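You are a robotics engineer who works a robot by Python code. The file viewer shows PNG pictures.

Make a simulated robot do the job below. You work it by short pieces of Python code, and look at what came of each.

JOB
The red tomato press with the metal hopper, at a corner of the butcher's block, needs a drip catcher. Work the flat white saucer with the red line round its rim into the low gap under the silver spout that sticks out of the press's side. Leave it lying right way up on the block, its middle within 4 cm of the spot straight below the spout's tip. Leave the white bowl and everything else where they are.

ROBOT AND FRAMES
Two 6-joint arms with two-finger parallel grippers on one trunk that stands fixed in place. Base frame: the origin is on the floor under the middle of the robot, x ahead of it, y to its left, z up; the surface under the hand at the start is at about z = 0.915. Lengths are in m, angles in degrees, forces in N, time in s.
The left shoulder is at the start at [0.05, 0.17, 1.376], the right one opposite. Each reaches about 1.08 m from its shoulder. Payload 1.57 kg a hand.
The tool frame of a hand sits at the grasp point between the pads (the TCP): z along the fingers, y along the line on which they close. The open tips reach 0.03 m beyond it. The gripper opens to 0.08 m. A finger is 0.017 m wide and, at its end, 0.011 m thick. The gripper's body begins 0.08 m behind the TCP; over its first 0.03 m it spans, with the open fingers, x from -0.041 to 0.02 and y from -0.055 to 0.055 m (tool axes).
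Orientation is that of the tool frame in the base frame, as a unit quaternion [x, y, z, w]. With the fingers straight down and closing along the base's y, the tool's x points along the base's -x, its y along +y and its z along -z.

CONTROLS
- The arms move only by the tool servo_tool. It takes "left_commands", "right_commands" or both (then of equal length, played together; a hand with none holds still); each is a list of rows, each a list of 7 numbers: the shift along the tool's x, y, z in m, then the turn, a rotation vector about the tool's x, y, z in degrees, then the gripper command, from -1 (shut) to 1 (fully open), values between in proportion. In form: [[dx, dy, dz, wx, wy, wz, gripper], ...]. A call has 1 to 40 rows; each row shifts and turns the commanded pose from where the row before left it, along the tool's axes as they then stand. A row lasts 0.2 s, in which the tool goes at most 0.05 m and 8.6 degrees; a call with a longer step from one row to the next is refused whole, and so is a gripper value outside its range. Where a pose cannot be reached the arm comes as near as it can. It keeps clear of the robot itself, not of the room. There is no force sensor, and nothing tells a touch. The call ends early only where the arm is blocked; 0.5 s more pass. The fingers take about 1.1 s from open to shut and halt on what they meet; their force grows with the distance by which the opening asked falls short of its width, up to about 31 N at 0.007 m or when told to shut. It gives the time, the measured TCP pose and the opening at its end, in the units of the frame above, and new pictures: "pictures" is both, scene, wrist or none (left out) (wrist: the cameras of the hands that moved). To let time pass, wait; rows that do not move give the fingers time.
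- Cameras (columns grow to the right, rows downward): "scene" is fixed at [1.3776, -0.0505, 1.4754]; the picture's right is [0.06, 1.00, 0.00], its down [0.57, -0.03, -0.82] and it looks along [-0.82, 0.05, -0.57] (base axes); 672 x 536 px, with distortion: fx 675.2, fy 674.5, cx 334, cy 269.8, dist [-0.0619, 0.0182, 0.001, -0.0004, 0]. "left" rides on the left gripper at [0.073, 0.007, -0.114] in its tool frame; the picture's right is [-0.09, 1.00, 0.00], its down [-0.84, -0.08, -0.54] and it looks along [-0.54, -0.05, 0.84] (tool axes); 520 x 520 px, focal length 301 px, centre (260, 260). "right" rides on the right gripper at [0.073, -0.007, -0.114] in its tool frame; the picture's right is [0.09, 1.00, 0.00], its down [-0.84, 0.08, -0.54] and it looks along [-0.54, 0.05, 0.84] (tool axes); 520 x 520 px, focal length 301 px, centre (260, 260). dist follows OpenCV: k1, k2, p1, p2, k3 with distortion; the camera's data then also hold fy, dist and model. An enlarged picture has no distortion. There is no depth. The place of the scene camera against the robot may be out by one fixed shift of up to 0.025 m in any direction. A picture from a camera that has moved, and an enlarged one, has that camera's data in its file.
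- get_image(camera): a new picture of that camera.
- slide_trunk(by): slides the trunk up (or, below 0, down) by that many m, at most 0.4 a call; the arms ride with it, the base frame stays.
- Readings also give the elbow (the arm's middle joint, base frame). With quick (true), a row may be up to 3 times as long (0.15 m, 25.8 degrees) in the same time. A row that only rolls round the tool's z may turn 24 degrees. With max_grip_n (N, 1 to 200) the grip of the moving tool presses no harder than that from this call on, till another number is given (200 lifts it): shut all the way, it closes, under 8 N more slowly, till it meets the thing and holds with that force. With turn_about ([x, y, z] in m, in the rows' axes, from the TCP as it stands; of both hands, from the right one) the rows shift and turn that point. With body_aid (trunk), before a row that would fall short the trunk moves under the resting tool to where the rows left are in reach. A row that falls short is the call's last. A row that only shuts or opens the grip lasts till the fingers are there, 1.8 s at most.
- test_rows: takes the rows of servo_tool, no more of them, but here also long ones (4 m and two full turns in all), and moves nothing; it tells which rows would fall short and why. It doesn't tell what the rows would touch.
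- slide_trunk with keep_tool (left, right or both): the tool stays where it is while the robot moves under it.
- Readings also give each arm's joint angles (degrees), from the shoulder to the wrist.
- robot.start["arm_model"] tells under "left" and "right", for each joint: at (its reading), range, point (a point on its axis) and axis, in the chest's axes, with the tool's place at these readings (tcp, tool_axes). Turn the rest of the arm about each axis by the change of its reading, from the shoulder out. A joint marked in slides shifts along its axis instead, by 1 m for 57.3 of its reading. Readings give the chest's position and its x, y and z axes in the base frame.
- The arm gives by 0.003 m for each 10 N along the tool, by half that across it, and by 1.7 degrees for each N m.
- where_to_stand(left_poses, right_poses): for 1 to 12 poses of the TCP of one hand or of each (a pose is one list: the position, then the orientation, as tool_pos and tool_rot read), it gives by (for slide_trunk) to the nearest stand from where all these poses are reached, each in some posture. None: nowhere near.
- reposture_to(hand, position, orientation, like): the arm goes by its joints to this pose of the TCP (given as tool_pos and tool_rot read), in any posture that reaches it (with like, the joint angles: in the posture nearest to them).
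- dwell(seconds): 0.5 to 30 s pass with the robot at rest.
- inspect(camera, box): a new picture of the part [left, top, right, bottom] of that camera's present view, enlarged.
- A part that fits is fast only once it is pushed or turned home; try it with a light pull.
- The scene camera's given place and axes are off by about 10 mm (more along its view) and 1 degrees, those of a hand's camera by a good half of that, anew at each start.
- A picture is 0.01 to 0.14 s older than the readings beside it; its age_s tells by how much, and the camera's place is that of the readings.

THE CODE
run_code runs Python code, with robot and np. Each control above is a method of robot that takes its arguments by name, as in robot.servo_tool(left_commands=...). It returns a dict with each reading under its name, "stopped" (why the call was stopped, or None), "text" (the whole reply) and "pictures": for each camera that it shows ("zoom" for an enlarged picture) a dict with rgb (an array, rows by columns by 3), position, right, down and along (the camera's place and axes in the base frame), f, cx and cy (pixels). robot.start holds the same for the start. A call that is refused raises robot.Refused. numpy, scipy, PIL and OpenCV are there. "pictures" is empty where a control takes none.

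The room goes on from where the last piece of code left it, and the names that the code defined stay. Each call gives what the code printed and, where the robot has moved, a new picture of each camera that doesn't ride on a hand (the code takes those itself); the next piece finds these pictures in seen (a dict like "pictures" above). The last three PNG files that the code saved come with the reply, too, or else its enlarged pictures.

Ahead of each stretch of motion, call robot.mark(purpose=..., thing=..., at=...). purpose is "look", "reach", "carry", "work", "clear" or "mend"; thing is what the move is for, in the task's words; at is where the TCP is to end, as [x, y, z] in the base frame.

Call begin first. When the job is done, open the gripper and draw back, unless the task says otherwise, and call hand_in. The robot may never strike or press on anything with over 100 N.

Request:
begin()

```text
The code runs in /workdir/runs/start0.
time_s: 0.0
left_tool_pos: [0.7936, 0.17, 1.154]
left_tool_rot: [-0.001, 1.0, 0.0, 0.0]
left_width: 0.0799
left_joint angles: [0.0, 0.0, 8.9, 10.7, 0.0, -90.0, 0.0]
left_elbow: [0.6928, 0.1703, 1.3788]
right_tool_pos: [0.5796, -0.2178, 1.1555]
right_tool_rot: [0.0, 1.0, 0.001, -0.001]
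right_width: 0.0798
right_joint angles: [5.2, 0.0, 3.7, 3.7, 0.0, -90.0, -5.2]
right_elbow: [0.4807, -0.2108, 1.3771]
trunk travel left (down, up): [-0.881, 0.089]
chest position: [0.0011, 0.0002, 1.3749]
chest axes: [[1.0, 0.0, -0.0006], [0.0, 1.0, 0.0001], [0.0006, -0.0001, 1.0]]
at 0 s; pictures: scene
```

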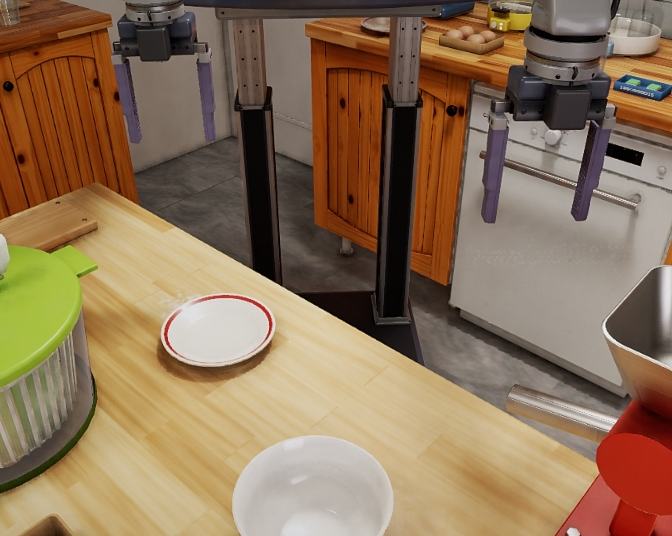

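```python
import numpy as np, json
from PIL import Image
print(robot.start.keys())
print(json.dumps(robot.start['arm_model'], default=str))
P={}
for c in ['left','right','scene']:
    r=robot.get_image(camera=c)
    print(r['text'])
    p=r['pictures'][c]; P[c]=p
    print({k:v for k,v in p.items() if k!='rgb'})
    Image.fromarray(p['rgb']).resize((p['rgb'].shape[1]*2,p['rgb'].shape[0]*2),Image.LANCZOS).save(f'{c}0.png')
```

```text
dict_keys(['stopped', 'text', 'time_s', 'left_tool_pos', 'left_tool_rot', 'left_width', 'left_joint angles', 'left_elbow', 'right_tool_pos', 'right_tool_rot', 'right_width', 'right_joint angles', 'right_elbow', 'trunk travel left (down, up)', 'chest position', 'chest axes', 'pictures', 'arm_model'])
{"left": {"at": [0.0, 0.0, 8.89, 10.74, 0.0, -90.01, 0.0], "range": [[-107.0, 107.0], [0.0, 0.0], [0.0, 14.0], [0.0, 14.0], [-164.0, 164.0], [-115.0, 115.0], [-172.0, 172.0]], "point": [[0.0492, 0.1701, -0.1093], [0.0491, 0.1701, 0.0007], [0.4843, 0.1701, 0.001], [0.6917, 0.1701, 0.0011], [0.6917, 0.1701, 0.0011], [0.7917, 0.1701, 0.0012], [0.7917, 0.1701, -0.0638]], "axis": [[-0.0006, 0.0001, 1.0], [0.0, 0.0, 0.0], [1.0, 0.0, 0.0007], [1.0, 0.0, 0.0007], [-1.0, 0.0, -0.0007], [0.0, -1.0, 0.0], [-0.0006, 0.0, 1.0]], "slides": [false, false, true, true, false, false, false], "tcp": [0.7918, 0.1701, -0.2188], "tool_axes": [[-1.0, 0.0, -0.0006], [0.0, 1.0, 0.0], [0.0006, 0.0, -1.0]]}, "right": {"at": [5.16, 0.0, 3.74, 3.73, 0.0, -90.0, -5.16], "range": [[-107.0, 107.0], [0.0, 0.0], [0.0, 14.0], [0.0, 14.0], [-164.0, 164.0], [-115.0, 115.0], [-172.0, 172.0]], "point": [[0.0492, -0.1699, -0.1093], [0.0491, -0.1699, 0.0007], [0.3929, -0.201, 0.0009], [0.4777, -0.2086, 0.001], [0.4777, -0.2086, 0.001], [0.5773, -0.2176, 0.0011], [0.5774, -0.2176, -0.0639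]], "axis": [[0.0006, -0.0001, -1.0], [0.0, 0.0, 0.0], [0.996, -0.0899, 0.0007], [0.996, -0.0899, 0.0007], [0.996, -0.0899, 0.0007], [-0.0899, -0.9959, 0.0001], [0.0006, -0.0001, -1.0]], "slides": [false, false, true, true, false, false, false], "tcp": [0.5775, -0.2176, -0.2189], "tool_axes": [[-1.0, 0.0001, -0.0006], [0.0, 1.0, -0.0001], [0.0006, -0.0001, -1.0]]}}
taken
{'position': array([0.7204, 0.1774, 1.2692]), 'right': array([9.300e-02, 9.957e-01, 4.000e-04]), 'down': array([ 0.8372, -0.0785,  0.5413]), 'along': array([ 0.539 , -0.05  , -0.8409]), 'f': 300.7, 'cx': 260.0, 'cy': 260.0, 'age_s': 0.116}
taken
{'position': array([ 0.5049, -0.2248,  1.2669]), 'right': array([-9.320e-02,  9.957e-01, -6.000e-04]), 'down': array([0.8364, 0.0787, 0.5424]), 'along': array([ 0.5401,  0.05  , -0.8402]), 'f': 300.7, 'cx': 260.0, 'cy': 260.0, 'age_s': 0.105}
taken
{'position': array([ 1.3776, -0.0505,  1.4754]), 'right': array([0.0608, 0.9982, 0.    ]), 'down': array([ 0.5678, -0.0346, -0.8225]), 'along': array([-0.821 ,  0.05  , -0.5688]), 'f': 675.2, 'cx': 334.0, 'cy': 269.8, 'fy': 674.5, 'dist': array([-0.0619,  0.0182,  0.001 , -0.0004,  0.    ]), 'model': 'radial', 'age_s': 0.121}
at 0 s; pictures: left0.png, right0.png, scene0.png
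```

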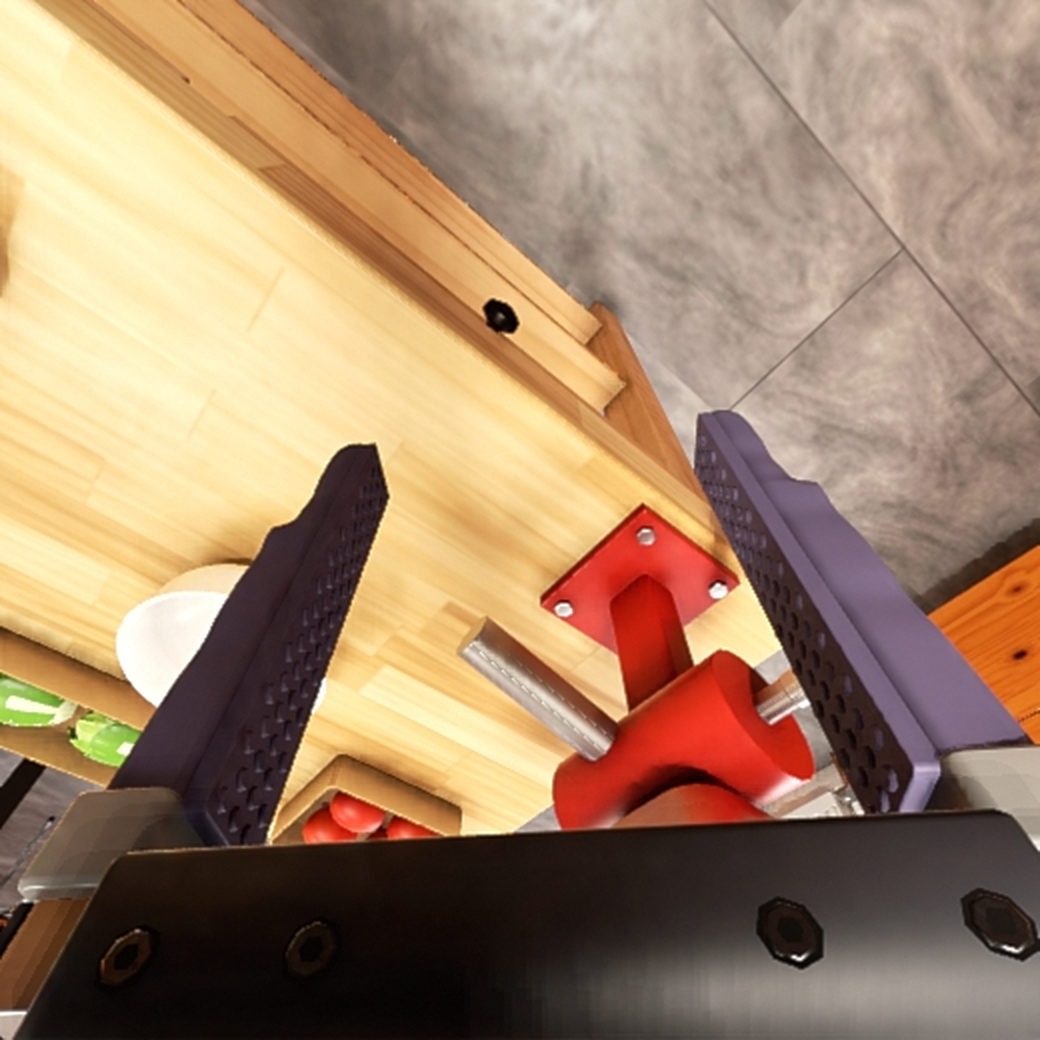

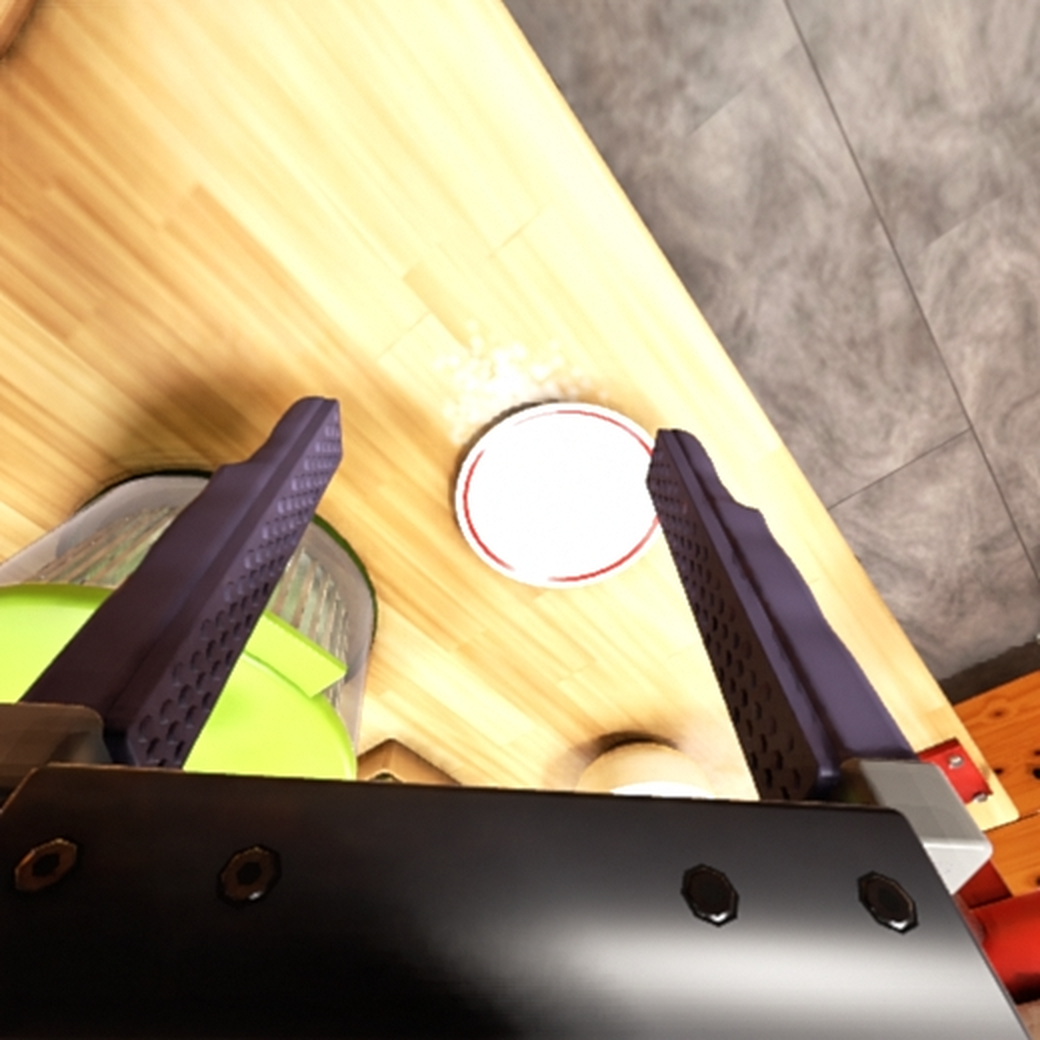

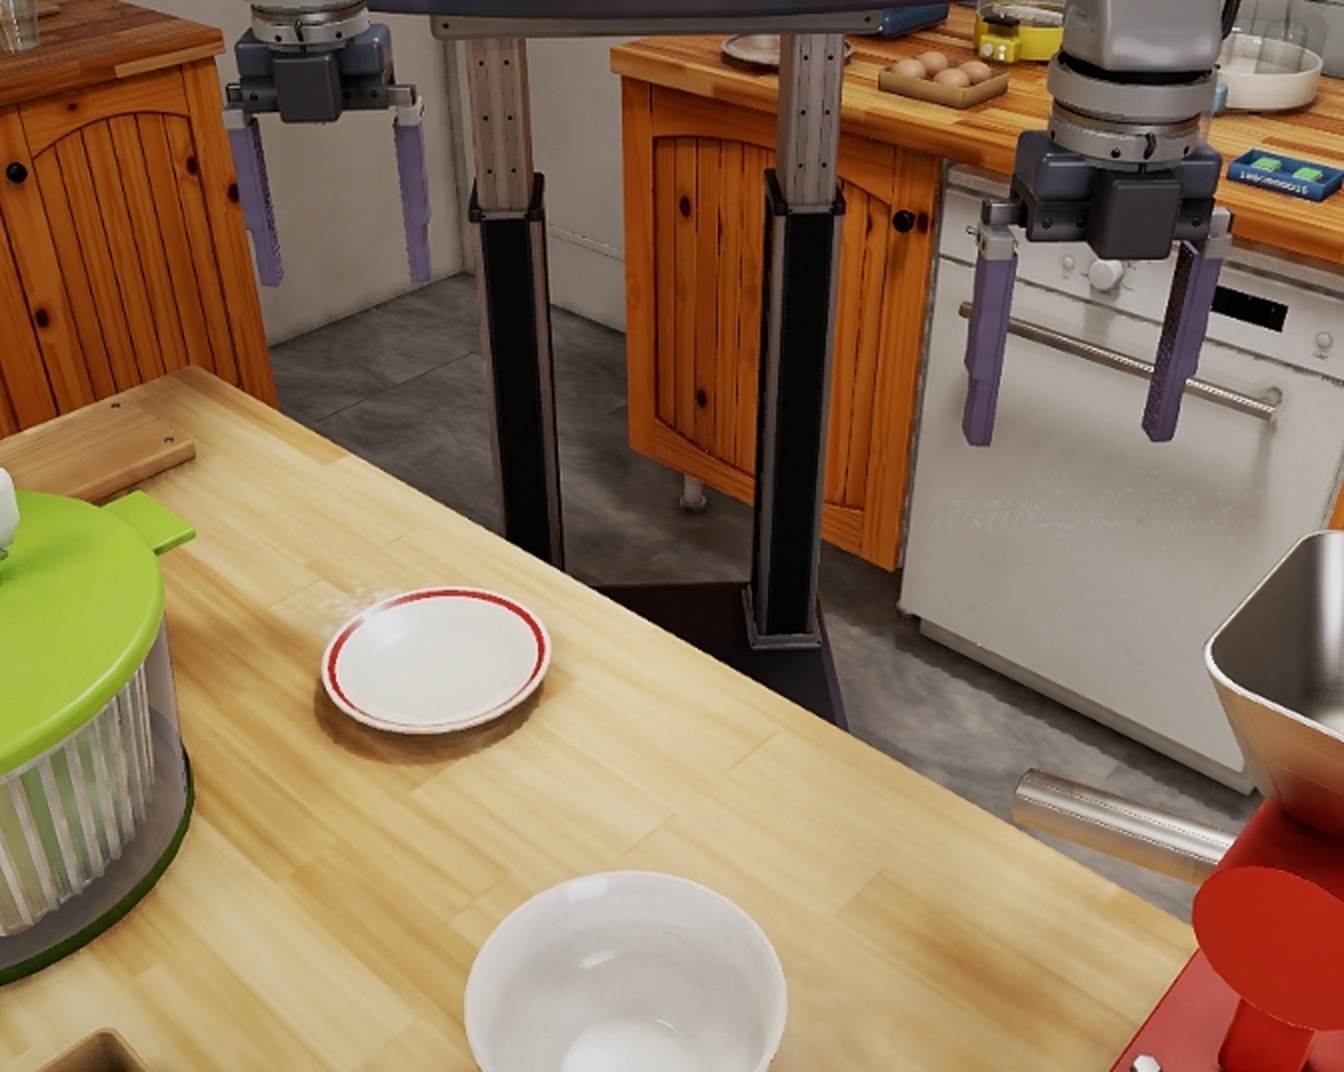

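```python
Z={}
def zoom(cam,box,name):
    r=robot.inspect(camera=cam,box=box)
    p=r['pictures']['zoom']; Z[name]=p
    Image.fromarray(p['rgb']).save(name+'.png')
    print(name,p['rgb'].shape,{k:v for k,v in p.items() if k!='rgb'})
    return p
zoom('scene',[145,260,295,410],'s_saucer')
zoom('scene',[490,330,672,512],'s_spout')
zoom('left',[210,240,390,420],'l_spout')
```

```text
s_saucer (538, 672, 3) {'position': array([ 1.3776, -0.0505,  1.4754]), 'right': array([0.0608, 0.9982, 0.    ]), 'down': array([ 0.5678, -0.0346, -0.8225]), 'along': array([-0.821 ,  0.05  , -0.5688]), 'f': 2401.2, 'cx': 743.7, 'cy': 35.2, 'age_s': 0.121}
s_spout (538, 672, 3) {'position': array([ 1.3776, -0.0505,  1.4754]), 'right': array([0.0608, 0.9982, 0.    ]), 'down': array([ 0.5678, -0.0346, -0.8225]), 'along': array([-0.821 ,  0.05  , -0.5688]), 'f': 1940.9, 'cx': -334.7, 'cy': -173.9, 'age_s': 0.121}
l_spout (520, 520, 3) {'position': array([0.7204, 0.1774, 1.2692]), 'right': array([9.300e-02, 9.957e-01, 4.000e-04]), 'down': array([ 0.8372, -0.0785,  0.5413]), 'along': array([ 0.539 , -0.05  , -0.8409]), 'f': 868.6, 'cx': 144.4, 'cy': 57.8, 'age_s': 0.116}
at 0 s; pictures: s_saucer.png, s_spout.png, l_spout.png
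```

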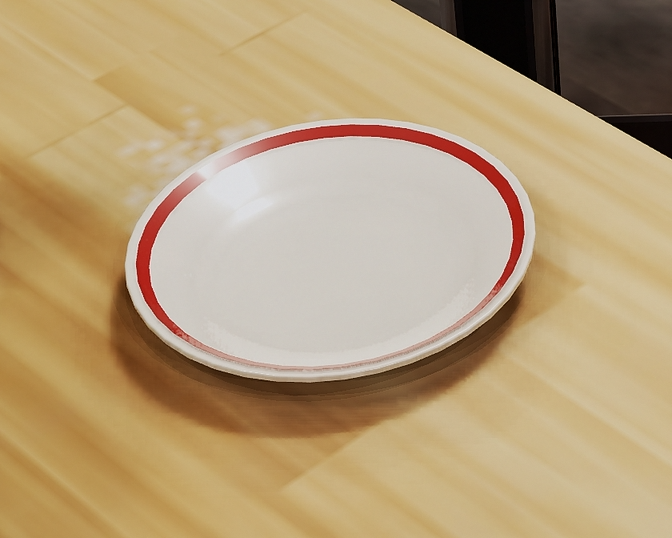

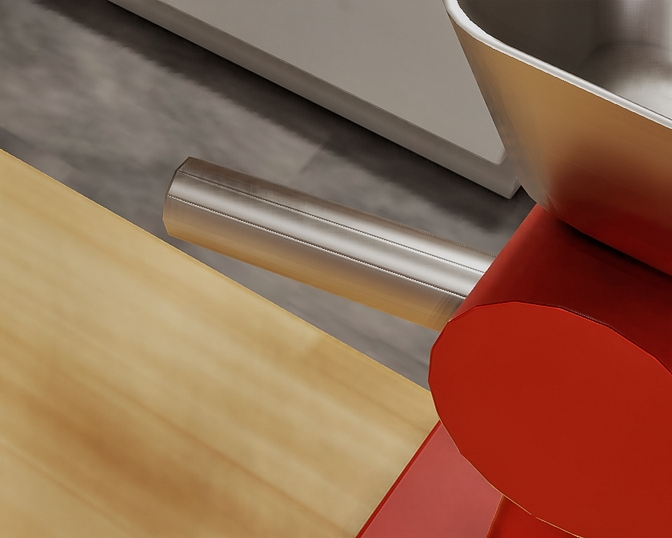

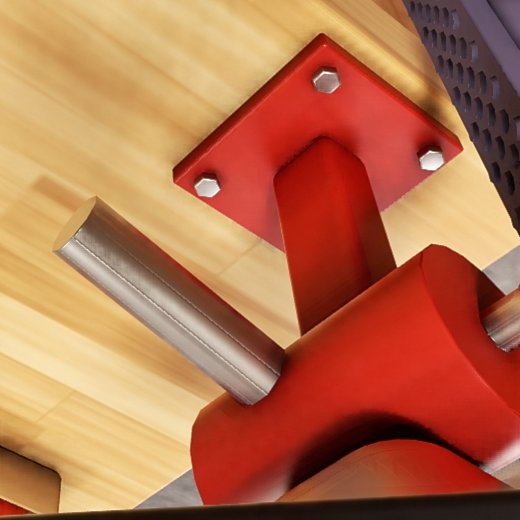

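```python
import cv2
def ray(p,u,v):
    if 'dist' in p and p.get('dist') is not None:
        K=np.array([[p['f'],0,p['cx']],[0,p.get('fy',p['f']),p['cy']],[0,0,1]])
        x,y=cv2.undistortPoints(np.array([[[u,v]]],float),K,np.array(p['dist']))[0,0]
    else:
        x=(u-p['cx'])/p['f']; y=(v-p['cy'])/p['f']
    d=np.array(p['along'])+x*np.array(p['right'])+y*np.array(p['down'])
    return np.array(p['position']),d/np.linalg.norm(d)
def onz(p,u,v,z):
    o,d=ray(p,u,v); return o+d*(z-o[2])/d[2]
def tri(*rs):
    A=np.zeros((3,3));b=np.zeros(3)
    for o,d in rs:
        M=np.eye(3)-np.outer(d,d);A+=M;b+=M@o
    x=np.linalg.solve(A,b)
    return x,[np.linalg.norm(np.cross(x-o,d)) for o,d in rs]
def proj(p,X):
    X=np.atleast_2d(X)-p['position']
    x=X@p['right']/(X@p['along']); y=X@p['down']/(X@p['along'])
    if 'dist' in p:
        k1,k2,p1,p2,k3=p['dist']; r2=x*x+y*y; s=1+k1*r2+k2*r2*r2
        x,y=x*s+2*p1*x*y+p2*(r2+2*x*x), y*s+p1*(r2+2*y*y)+2*p2*x*y
    return np.stack([p['cx']+p['f']*x,p['cy']+p.get('fy',p['f'])*y],1)
np.set_printoptions(precision=4,suppress=True)
print('tip',tri(ray(Z['s_spout'],174,195),ray(Z['l_spout'],75,224)))
print('root',tri(ray(Z['s_spout'],472,292),ray(Z['l_spout'],265,380)))
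print('bolt',tri(ray(P['scene'],1147/2,1063/2),ray(Z['l_spout'],207,185)))
for nm,uv in dict(c1=(323,33),c2=(173,170),c3=(461,142)).items(): print(nm,onz(Z['l_spout'],*uv,0.922))
zoom('right',[215,190,345,320],'r_saucer')
zoom('right',[420,330,520,430],'r_base')
zoom('scene',[220,400,410,536],'s_bowl')
```

```text
tip (array([0.9474, 0.1337, 1.0288]), [np.float64(0.0037173366827976755), np.float64(0.003717336682797556)])
root (array([1.0138, 0.1993, 1.0525]), [np.float64(0.0019802121921234247), np.float64(0.001980212192123399)])
bolt (array([1.0234, 0.1872, 0.9269]), [np.float64(0.005521079703732151), np.float64(0.005521079703732115)])
c1 [0.937  0.2411 0.922 ]
c2 [1.0132 0.1651 0.922 ]
c3 [1.0085 0.3119 0.922 ]
r_saucer (520, 520, 3) {'position': array([ 0.5049, -0.2248,  1.2669]), 'right': array([-0.0932,  0.9957, -0.0006]), 'down': array([0.8364, 0.0787, 0.5424]), 'along': array([ 0.5401,  0.05  , -0.8402]), 'f': 1202.7, 'cx': 180.0, 'cy': 280.0, 'age_s': 0.105}
r_base (520, 520, 3) {'position': array([ 0.5049, -0.2248,  1.2669]), 'right': array([-0.0932,  0.9957, -0.0006]), 'down': array([0.8364, 0.0787, 0.5424]), 'along': array([ 0.5401,  0.05  , -0.8402]), 'f': 1563.5, 'cx': -832.0, 'cy': -364.0, 'age_s': 0.105}
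s_bowl (538, 672, 3) {'position': array([ 1.3776, -0.0505,  1.4754]), 'right': array([0.0608, 0.9982, 0.    ]), 'down': array([ 0.5678, -0.0346, -0.8225]), 'along': array([-0.821 ,  0.05  , -0.5688]), 'f': 2363.9, 'cx': 403.0, 'cy': -430.9, 'age_s': 0.121}
at 0 s; pictures: r_saucer.png, r_base.png, s_bowl.png
```

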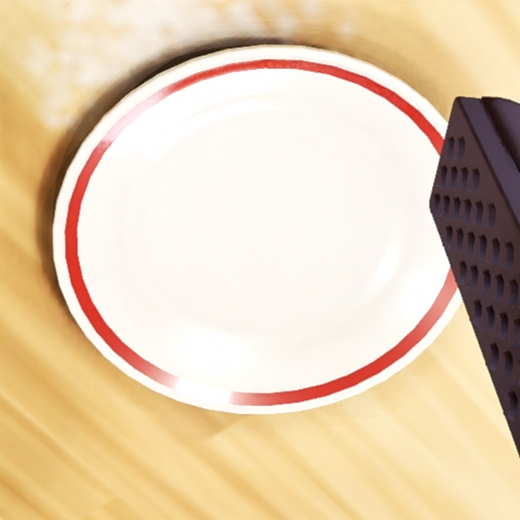

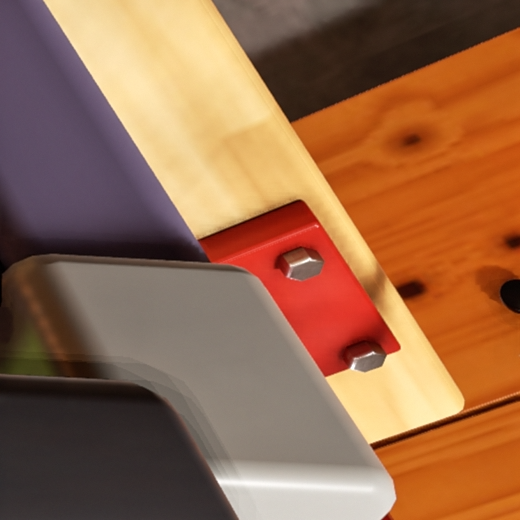

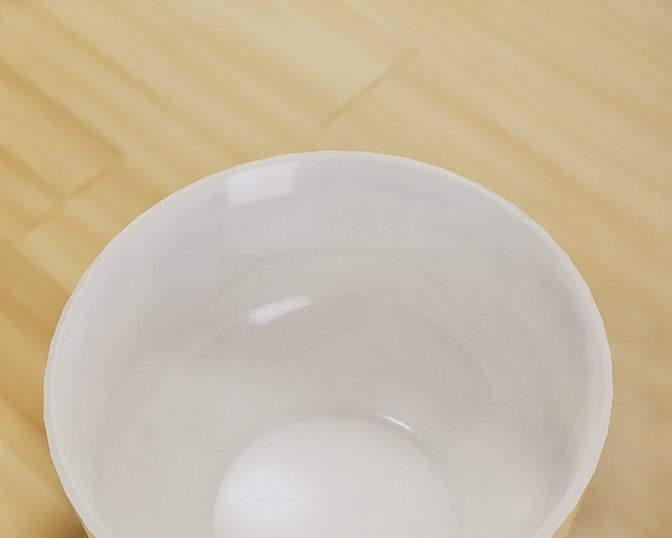

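```python
from scipy.optimize import least_squares
def fitc(pts):
    pts=np.array(pts)[:,:2]
    f=lambda q: np.linalg.norm(pts-q[:2],axis=1)-q[2]
    r=least_squares(f,[*pts.mean(0),0.05]); return r.x, np.abs(r.fun).max()
s_pts=[(125,268),(133,232),(160,193),(210,156),(270,130),(350,119),(420,124),(480,147),(520,183),(535,225),(527,268),(490,317),(430,355),(360,376),(290,381),(220,370),(165,342),(135,306)]
r_pts=[(53,235),(62,186),(92,132),(140,88),(200,57),(275,44),(340,53),(400,80),(440,117),(458,308),(420,355),(370,390),(310,409),(255,414),(190,403),(130,372),(85,326),(60,280)]
for z in [0.915,0.925,0.93,0.935,0.94,0.945,0.95]:
    print(z,fitc([onz(Z['s_saucer'],*q,z) for q in s_pts]),fitc([onz(Z['r_saucer'],*q,z) for q in r_pts]))
b_pts=[(44,400),(60,322),(110,243),(190,186),(260,160),(335,151),(420,163),(500,199),(570,265),(605,335),(611,400),(590,480),(60,480)]
bl=[(116/2,640/2),(130/2,612/2),(160/2,595/2),(200/2,590/2),(125/2,675/2),(150/2,703/2),(325/2,685/2)]
for z in [0.96,0.97,0.98,0.99,1.0]:
    print(z,fitc([onz(Z['s_bowl'],*q,z) for q in b_pts]),fitc([onz(P['left'],*q,z) for q in bl]))
print('boltA',tri(ray(Z['r_base'],303,260),ray(Z['l_spout'],326,81)))
print('boltB',tri(ray(Z['r_base'],365,355),ray(Z['l_spout'],431,160)))
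# top views
def topview(p,z,x0=0.4,x1=1.3,y0=-0.55,y1=0.45,res=0.001):
    xs=np.arange(x1,x0,-res); ys=np.arange(y1,y0,-res)
    X,Y=np.meshgrid(xs,ys,indexing='ij')
    pts=np.stack([X.ravel(),Y.ravel(),np.full(X.size,z)],1)
    uv=proj(p,pts).astype(np.float32).reshape(len(xs),len(ys),2)
    dep=((pts-p['position'])@p['along']).reshape(X.shape)
    uv[dep<0.02]=-10
    im=cv2.remap(p['rgb'],uv[...,0],uv[...,1],cv2.INTER_LINEAR)
    for x in np.arange(np.ceil(x0*10)/10,x1,0.1):
        r=int(round((x1-x)/res)); cv2.line(im,(0,r),(im.shape[1],r),(0,0,255),1); cv2.putText(im,f'{x:.1f}',(2,r-2),0,0.45,(0,255,255),1)
    for y in np.arange(np.ceil(y0*10)/10,y1,0.1):
        c=int(round((y1-y)/res)); cv2.line(im,(c,0),(c,im.shape[0]),(0,0,255),1); cv2.putText(im,f'{y:.1f}',(c+2,14),0,0.45,(0,255,255),1)
    return im
for c in P: Image.fromarray(topview(P[c],0.915)).save(f'top_{c}.png')
```

```text
0.915 (array([ 0.6912, -0.1591,  0.0744]), np.float64(0.0007970203764072759)) (array([ 0.715 , -0.1751,  0.073 ]), np.float64(0.0009064420642919402))
0.925 (array([ 0.7035, -0.1572,  0.073 ]), np.float64(0.0007827980290605191)) (array([ 0.709 , -0.1765,  0.0709]), np.float64(0.0008806835511847716))
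0.93 (array([ 0.7096, -0.1562,  0.0724]), np.float64(0.0007756868554366636)) (array([ 0.706 , -0.1772,  0.0698]), np.float64(0.0008678042947879994))
0.935 (array([ 0.7157, -0.1553,  0.0717]), np.float64(0.0007685756818078121)) (array([ 0.703 , -0.1779,  0.0688]), np.float64(0.0008549250387124424))
0.94 (array([ 0.7218, -0.1543,  0.071 ]), np.float64(0.0007614645081317484)) (array([ 0.7001, -0.1786,  0.0678]), np.float64(0.0008420457820446231))
0.945 (array([ 0.728 , -0.1533,  0.0704]), np.float64(0.0007543533343554593)) (array([ 0.6971, -0.1793,  0.0667]), np.float64(0.0008291665255973496))
0.95 (array([ 0.7341, -0.1524,  0.0697]), np.float64(0.000747242160792444)) (array([ 0.6941, -0.18  ,  0.0657]), np.float64(0.0008162872693639467))
0.96 (array([ 0.994 , -0.0464,  0.0726]), np.float64(0.0003746728545052508)) (array([ 1.0271, -0.0683,  0.0737]), np.float64(0.0007557605076909668))
0.97 (array([ 1.0015, -0.0465,  0.0712]), np.float64(0.000367403299680949)) (array([ 1.0172, -0.0603,  0.0713]), np.float64(0.0007313180593729179))
0.98 (array([ 1.0089, -0.0466,  0.0698]), np.float64(0.00036013374496257633)) (array([ 1.0073, -0.0524,  0.0689]), np.float64(0.0007068756109271379))
0.99 (array([ 1.0163, -0.0466,  0.0684]), np.float64(0.00035286419020223725)) (array([ 0.9974, -0.0444,  0.0665]), np.float64(0.0006824331624259716))
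1.0 (array([ 1.0238, -0.0467,  0.067 ]), np.float64(0.0003455946354223721)) (array([ 0.9875, -0.0365,  0.0641]), np.float64(0.0006579907145299879))
boltA (array([0.9788, 0.2472, 0.9007]), [np.float64(0.0005795620314288413), np.float64(0.0005795620314288816)])
boltB (array([1.04  , 0.3066, 0.8967]), [np.float64(0.0005507413550332576), np.float64(0.0005507413550332852)])
at 0 s; pictures: top_left.png, top_right.png, top_scene.png
```

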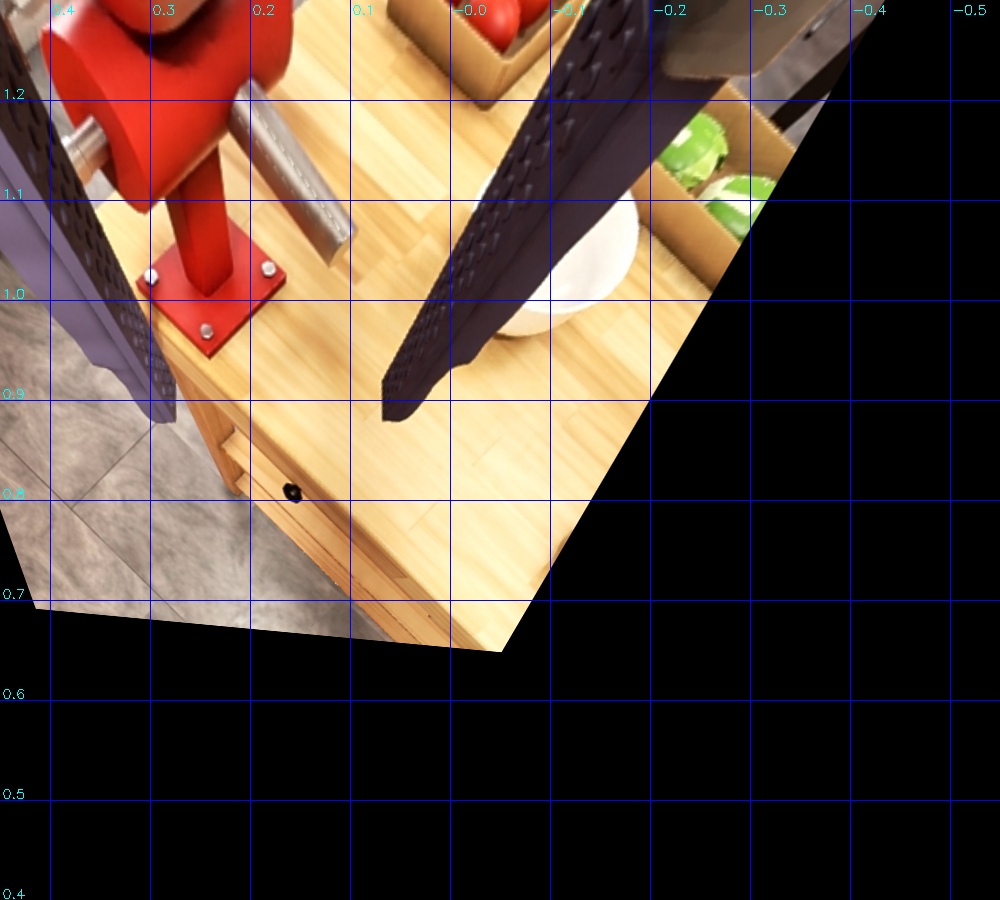

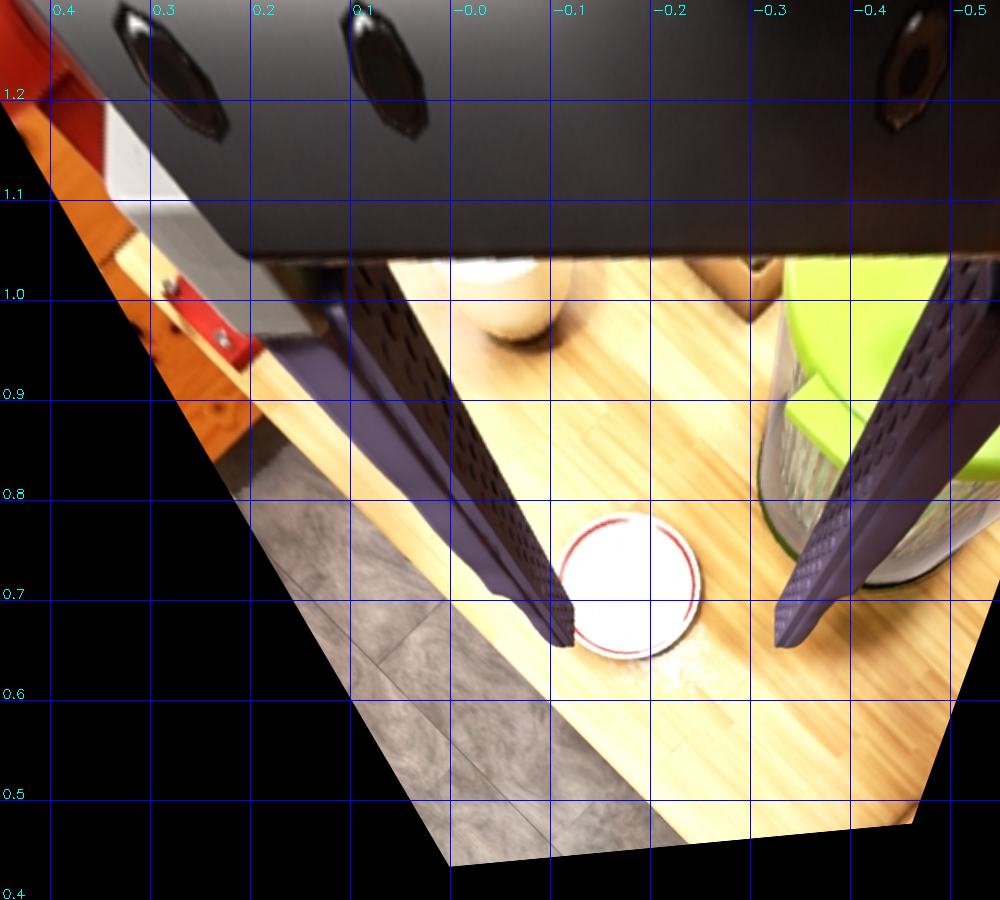

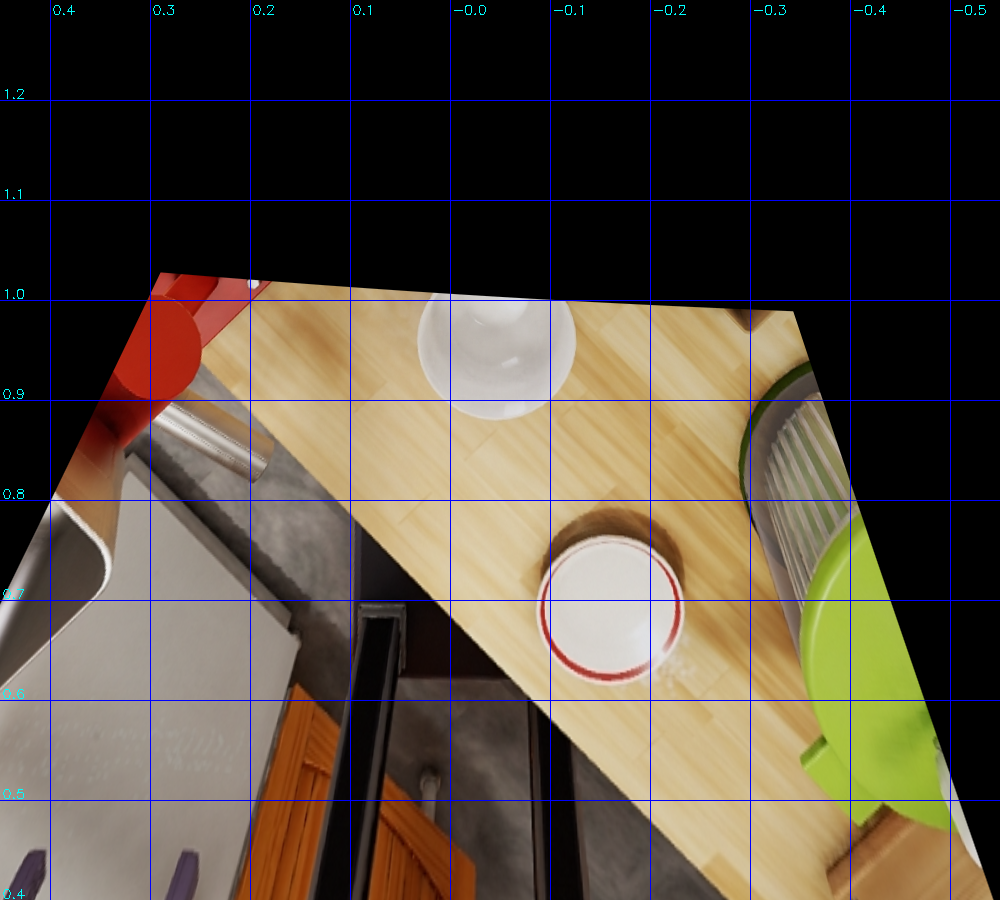

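```python
from scipy.spatial.transform import Rotation as R
zoom('scene',[110,60,230,156],'s_rf')
zoom('scene',[470,130,610,242],'s_lf')
zoom('scene',[0,200,140,312],'s_spin')
S=robot.start
for h,zn in [('right','s_rf'),('left','s_lf')]:
    p=np.array(S[h+'_tool_pos']); Rm=R.from_quat(S[h+'_tool_rot']).as_matrix()
    for s in (-1,1):
        tip=p+Rm@np.array([0,s*0.0455,0.03])
        print(h,s,tip,proj(Z[zn],tip),proj(P[h],tip)*2)
def Rtool(head,tilt):
    R0=R.from_quat([0,1,0,0])
    return R.from_euler('z',head,degrees=True)*R.from_euler('y',-tilt,degrees=True)*R0
print(Rtool(52,12).as_matrix())
for t in (0,12):
    q=Rtool(52,t).as_quat().tolist()
    try:
        r=robot.where_to_stand(right_poses=[[0.65,-0.245,0.951]+q,[0.90,0.078,0.951]+q]); print(t,r['text'])
    except Exception as e: print(t,e)
for dz in (0.03,0.06,0.2):
    r=robot.test_rows(right_commands=[[0,0,dz,0,0,0,1]]); print(dz,r['text'])
r=robot.test_rows(right_commands=[[0,0,0.2,0,0,0,1]],left_commands=[[0.2,0,0.2,0,0,0,1]]); print(r['text'])
```

```text
s_rf (538, 672, 3) {'position': array([ 1.3776, -0.0505,  1.4754]), 'right': array([0.0608, 0.9982, 0.    ]), 'down': array([ 0.5678, -0.0346, -0.8225]), 'along': array([-0.821 ,  0.05  , -0.5688]), 'f': 3683.0, 'cx': 1238.9, 'cy': 1161.1, 'age_s': 0.121}
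s_lf (538, 672, 3) {'position': array([ 1.3776, -0.0505,  1.4754]), 'right': array([0.0608, 0.9982, 0.    ]), 'down': array([ 0.5678, -0.0346, -0.8225]), 'along': array([-0.821 ,  0.05  , -0.5688]), 'f': 3165.7, 'cx': -639.6, 'cy': 667.0, 'age_s': 0.121}
s_spin (538, 672, 3) {'position': array([ 1.3776, -0.0505,  1.4754]), 'right': array([0.0608, 0.9982, 0.    ]), 'down': array([ 0.5678, -0.0346, -0.8225]), 'along': array([-0.821 ,  0.05  , -0.5688]), 'f': 3151.0, 'cx': 1581.7, 'cy': 335.0, 'age_s': 0.121}
right -1 [ 0.5795 -0.2632  1.1254] [[100.0118 471.7304]] [[347.363  453.6886]]
right 1 [ 0.5795 -0.1722  1.1256] [[500.4556 461.0216]] [[689.1172 482.501 ]]
left -1 [0.7937 0.1245 1.124 ] [[  0.8113 443.5102]] [[351.8821 472.0891]]
left 1 [0.7935 0.2155 1.124 ] [[411.5357 430.165 ]] [[688.3517 443.2016]]
[[-0.6022 -0.788   0.128 ]
 [-0.7708  0.6157  0.1638]
 [-0.2079  0.     -0.9781]]
0 by: None
12 by: None
0.03 right hand would fall short: row 1 (row 1: the arm can't take that pose from this posture; short by 0.03 m and 0.0 degrees; no clear posture reaches the last pose from here; with body_aid the robot looks for a place from which the rows are in reach)
0.06 right hand would fall short: row 1 (row 1: the arm can't take that pose from this posture; short by 0.06 m and 0.0 degrees; no clear posture reaches the last pose from here; with body_aid the robot looks for a place from which the rows are in reach)
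0.2 right hand would fall short: row 1 (row 1: the arm can't take that pose from this posture; short by 0.199 m and 0.0 degrees; the last pose is in reach with the trunk moved by -0.2 m; with body_aid the robot looks for a place from which the rows are in reach)
left hand would fall short: row 1 (row 1: the arm can't take that pose from this posture; short by 0.282 m and 0.0 degrees; the last pose is in reach with the trunk moved by -0.2 m; with body_aid the robot looks for a place from which the rows are in reach)
right hand would fall short: row 1 (row 1: the arm can't take that pose from this posture; short by 0.2 m and 0.0 degrees; the last pose is in reach with the trunk moved by -0.2 m; with body_aid the robot looks for a place from which the rows are in reach)
at 0 s; pictures: scene, s_rf.png, s_lf.png, s_spin.png
```

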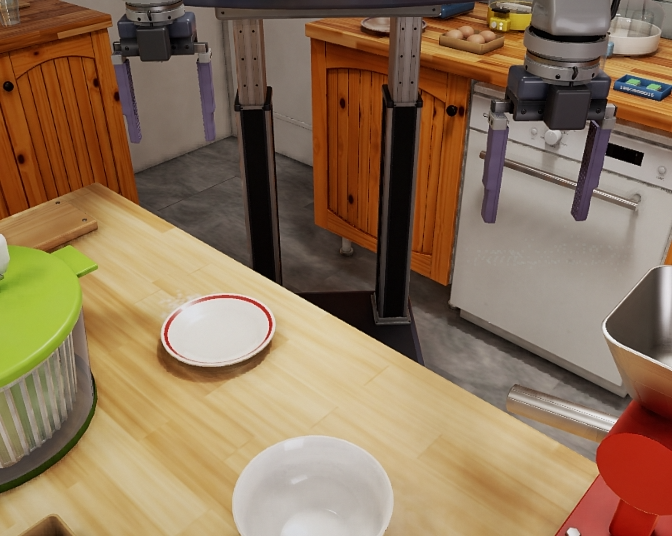

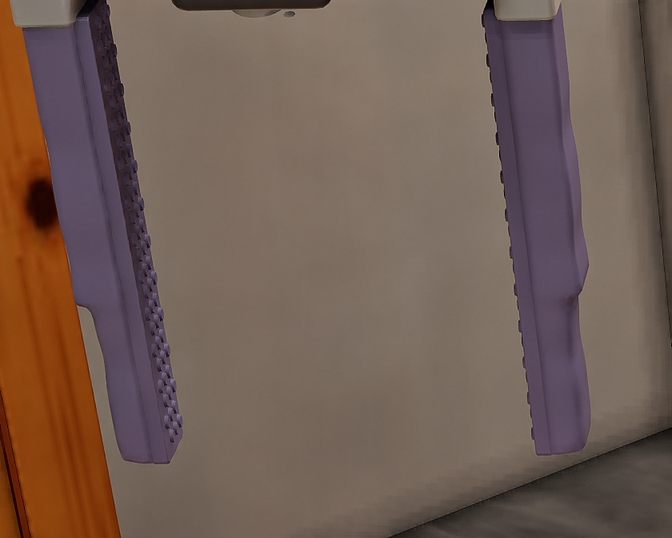

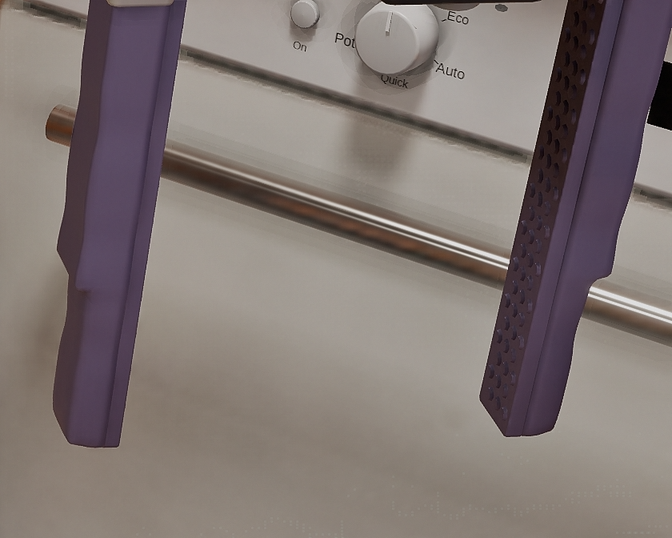

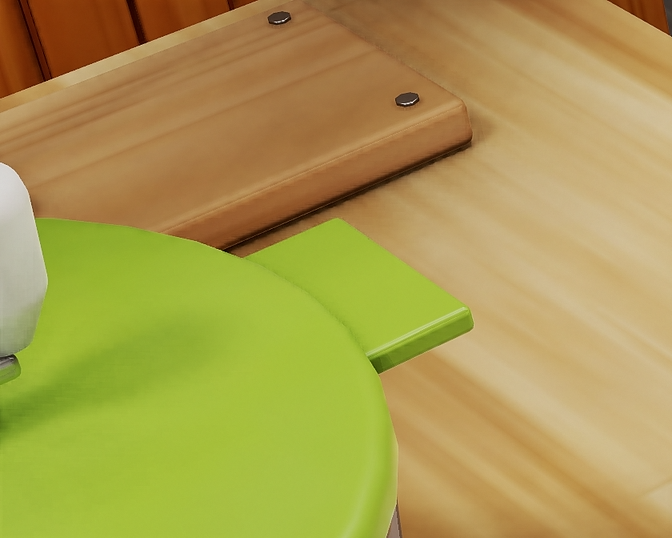

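```python
def rel(p0,R0,p1,R1,g=1):
    return list(R0.inv().apply(np.array(p1)-p0))+list((R0.inv()*R1).as_rotvec(degrees=True))+[g]
pr=np.array(S['right_tool_pos']); Rr=R.from_quat(S['right_tool_rot'])
for t in (0,10,15):
    zz=pr[2]+0.22*(1-np.cos(np.radians(t)))
    a=[0.65,-0.245,zz]; b=[0.90,0.078,zz]; c=[0.915,0.097,zz]
    Rt=Rtool(52,t)
    rows=[rel(pr,Rr,a,Rt),rel(np.array(a),Rt,b,Rt),rel(np.array(b),Rt,c,Rt)]
    pl=np.array(S['left_tool_pos']); Rl=R.from_quat(S['left_tool_rot'])
    lrows=[rel(pl,Rl,[0.55,0.22,pl[2]],Rl),[0]*6+[1],[0]*6+[1]]
    print(t,robot.test_rows(right_commands=rows,left_commands=lrows)['text'])
zoom('left',[60,110,220,270],'l_wood')
zoom('scene',[290,340,460,476],'s_wood')
zoom('right',[150,70,300,220],'r_wood')
```

```text
0 right hand would fall short: row 2, 3 (row 2: joint 2, 3 at its end (1 is at the shoulder); short by 0.023 m and 0.0 degrees; no clear posture reaches the last pose from here; with body_aid the robot looks for a place from which the rows are in reach)
10 right hand would fall short: row 2 (row 2: the arm is stretched; short by 0.012 m and 0.0 degrees; no clear posture reaches the last pose from here; with body_aid the robot looks for a place from which the rows are in reach)
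15 right hand would fall short: row 2 (row 2: the arm is stretched; short by 0.012 m and 0.0 degrees; another posture of the arm reaches the last pose; with body_aid the robot looks for a place from which the rows are in reach)
l_wood (520, 520, 3) {'position': array([0.7204, 0.1774, 1.2692]), 'right': array([0.093 , 0.9957, 0.0004]), 'down': array([ 0.8372, -0.0785,  0.5413]), 'along': array([ 0.539 , -0.05  , -0.8409]), 'f': 977.2, 'cx': 650.0, 'cy': 487.5, 'age_s': 0.116}
s_wood (538, 672, 3) {'position': array([ 1.3776, -0.0505,  1.4754]), 'right': array([0.0608, 0.9982, 0.    ]), 'down': array([ 0.5678, -0.0346, -0.8225]), 'along': array([-0.821 ,  0.05  , -0.5688]), 'f': 2638.4, 'cx': 174.1, 'cy': -274.7, 'age_s': 0.121}
r_wood (520, 520, 3) {'position': array([ 0.5049, -0.2248,  1.2669]), 'right': array([-0.0932,  0.9957, -0.0006]), 'down': array([0.8364, 0.0787, 0.5424]), 'along': array([ 0.5401,  0.05  , -0.8402]), 'f': 1042.3, 'cx': 381.3, 'cy': 658.7, 'age_s': 0.105}
at 0 s; pictures: scene, l_wood.png, s_wood.png, r_wood.png
```

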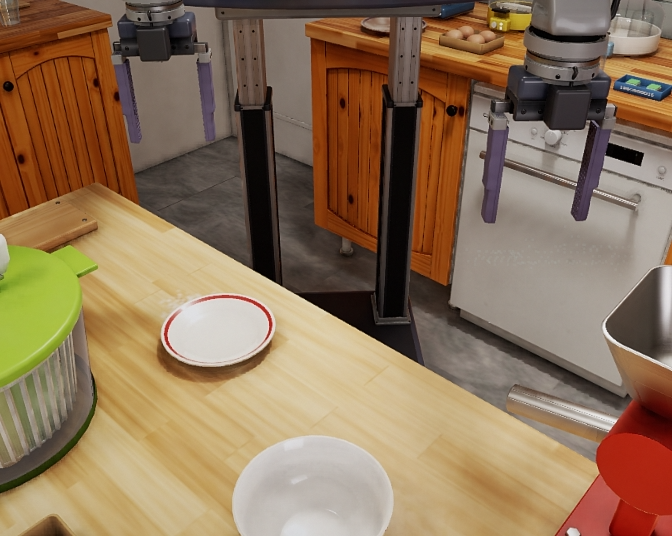

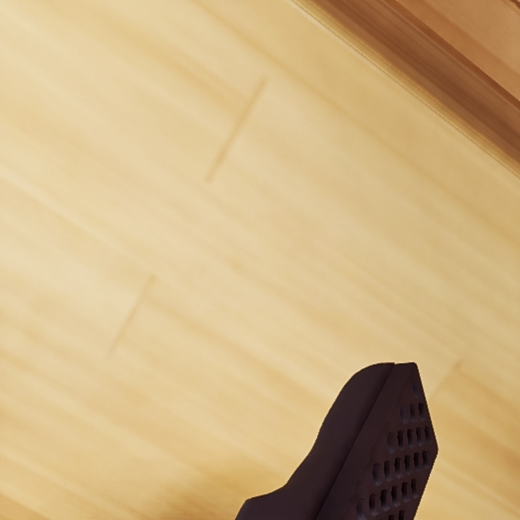

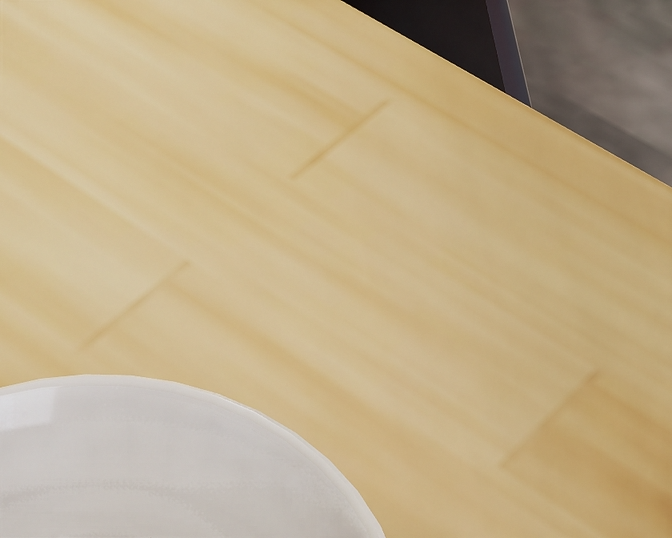

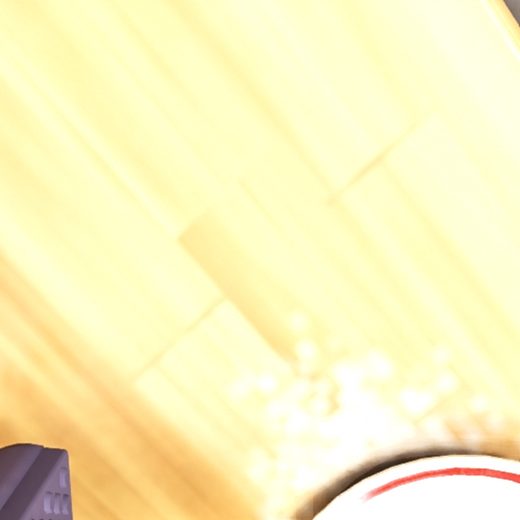

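```python
zoom('scene',[110,230,250,342],'s_wood2')
zoom('right',[145,140,355,350],'r_f')
zoom('left',[165,140,375,350],'l_f')
```

```text
s_wood2 (538, 672, 3) {'position': array([ 1.3776, -0.0505,  1.4754]), 'right': array([0.0608, 0.9982, 0.    ]), 'down': array([ 0.5678, -0.0346, -0.8225]), 'along': array([-0.821 ,  0.05  , -0.5688]), 'f': 3206.7, 'cx': 1071.1, 'cy': 191.5, 'age_s': 0.121}
r_f (520, 520, 3) {'position': array([ 0.5049, -0.2248,  1.2669]), 'right': array([-0.0932,  0.9957, -0.0006]), 'down': array([0.8364, 0.0787, 0.5424]), 'along': array([ 0.5401,  0.05  , -0.8402]), 'f': 744.5, 'cx': 284.8, 'cy': 297.1, 'age_s': 0.105}
l_f (520, 520, 3) {'position': array([0.7204, 0.1774, 1.2692]), 'right': array([0.093 , 0.9957, 0.0004]), 'down': array([ 0.8372, -0.0785,  0.5413]), 'along': array([ 0.539 , -0.05  , -0.8409]), 'f': 744.5, 'cx': 235.2, 'cy': 297.1, 'age_s': 0.116}
at 0 s; pictures: s_wood2.png, r_f.png, l_f.png
```

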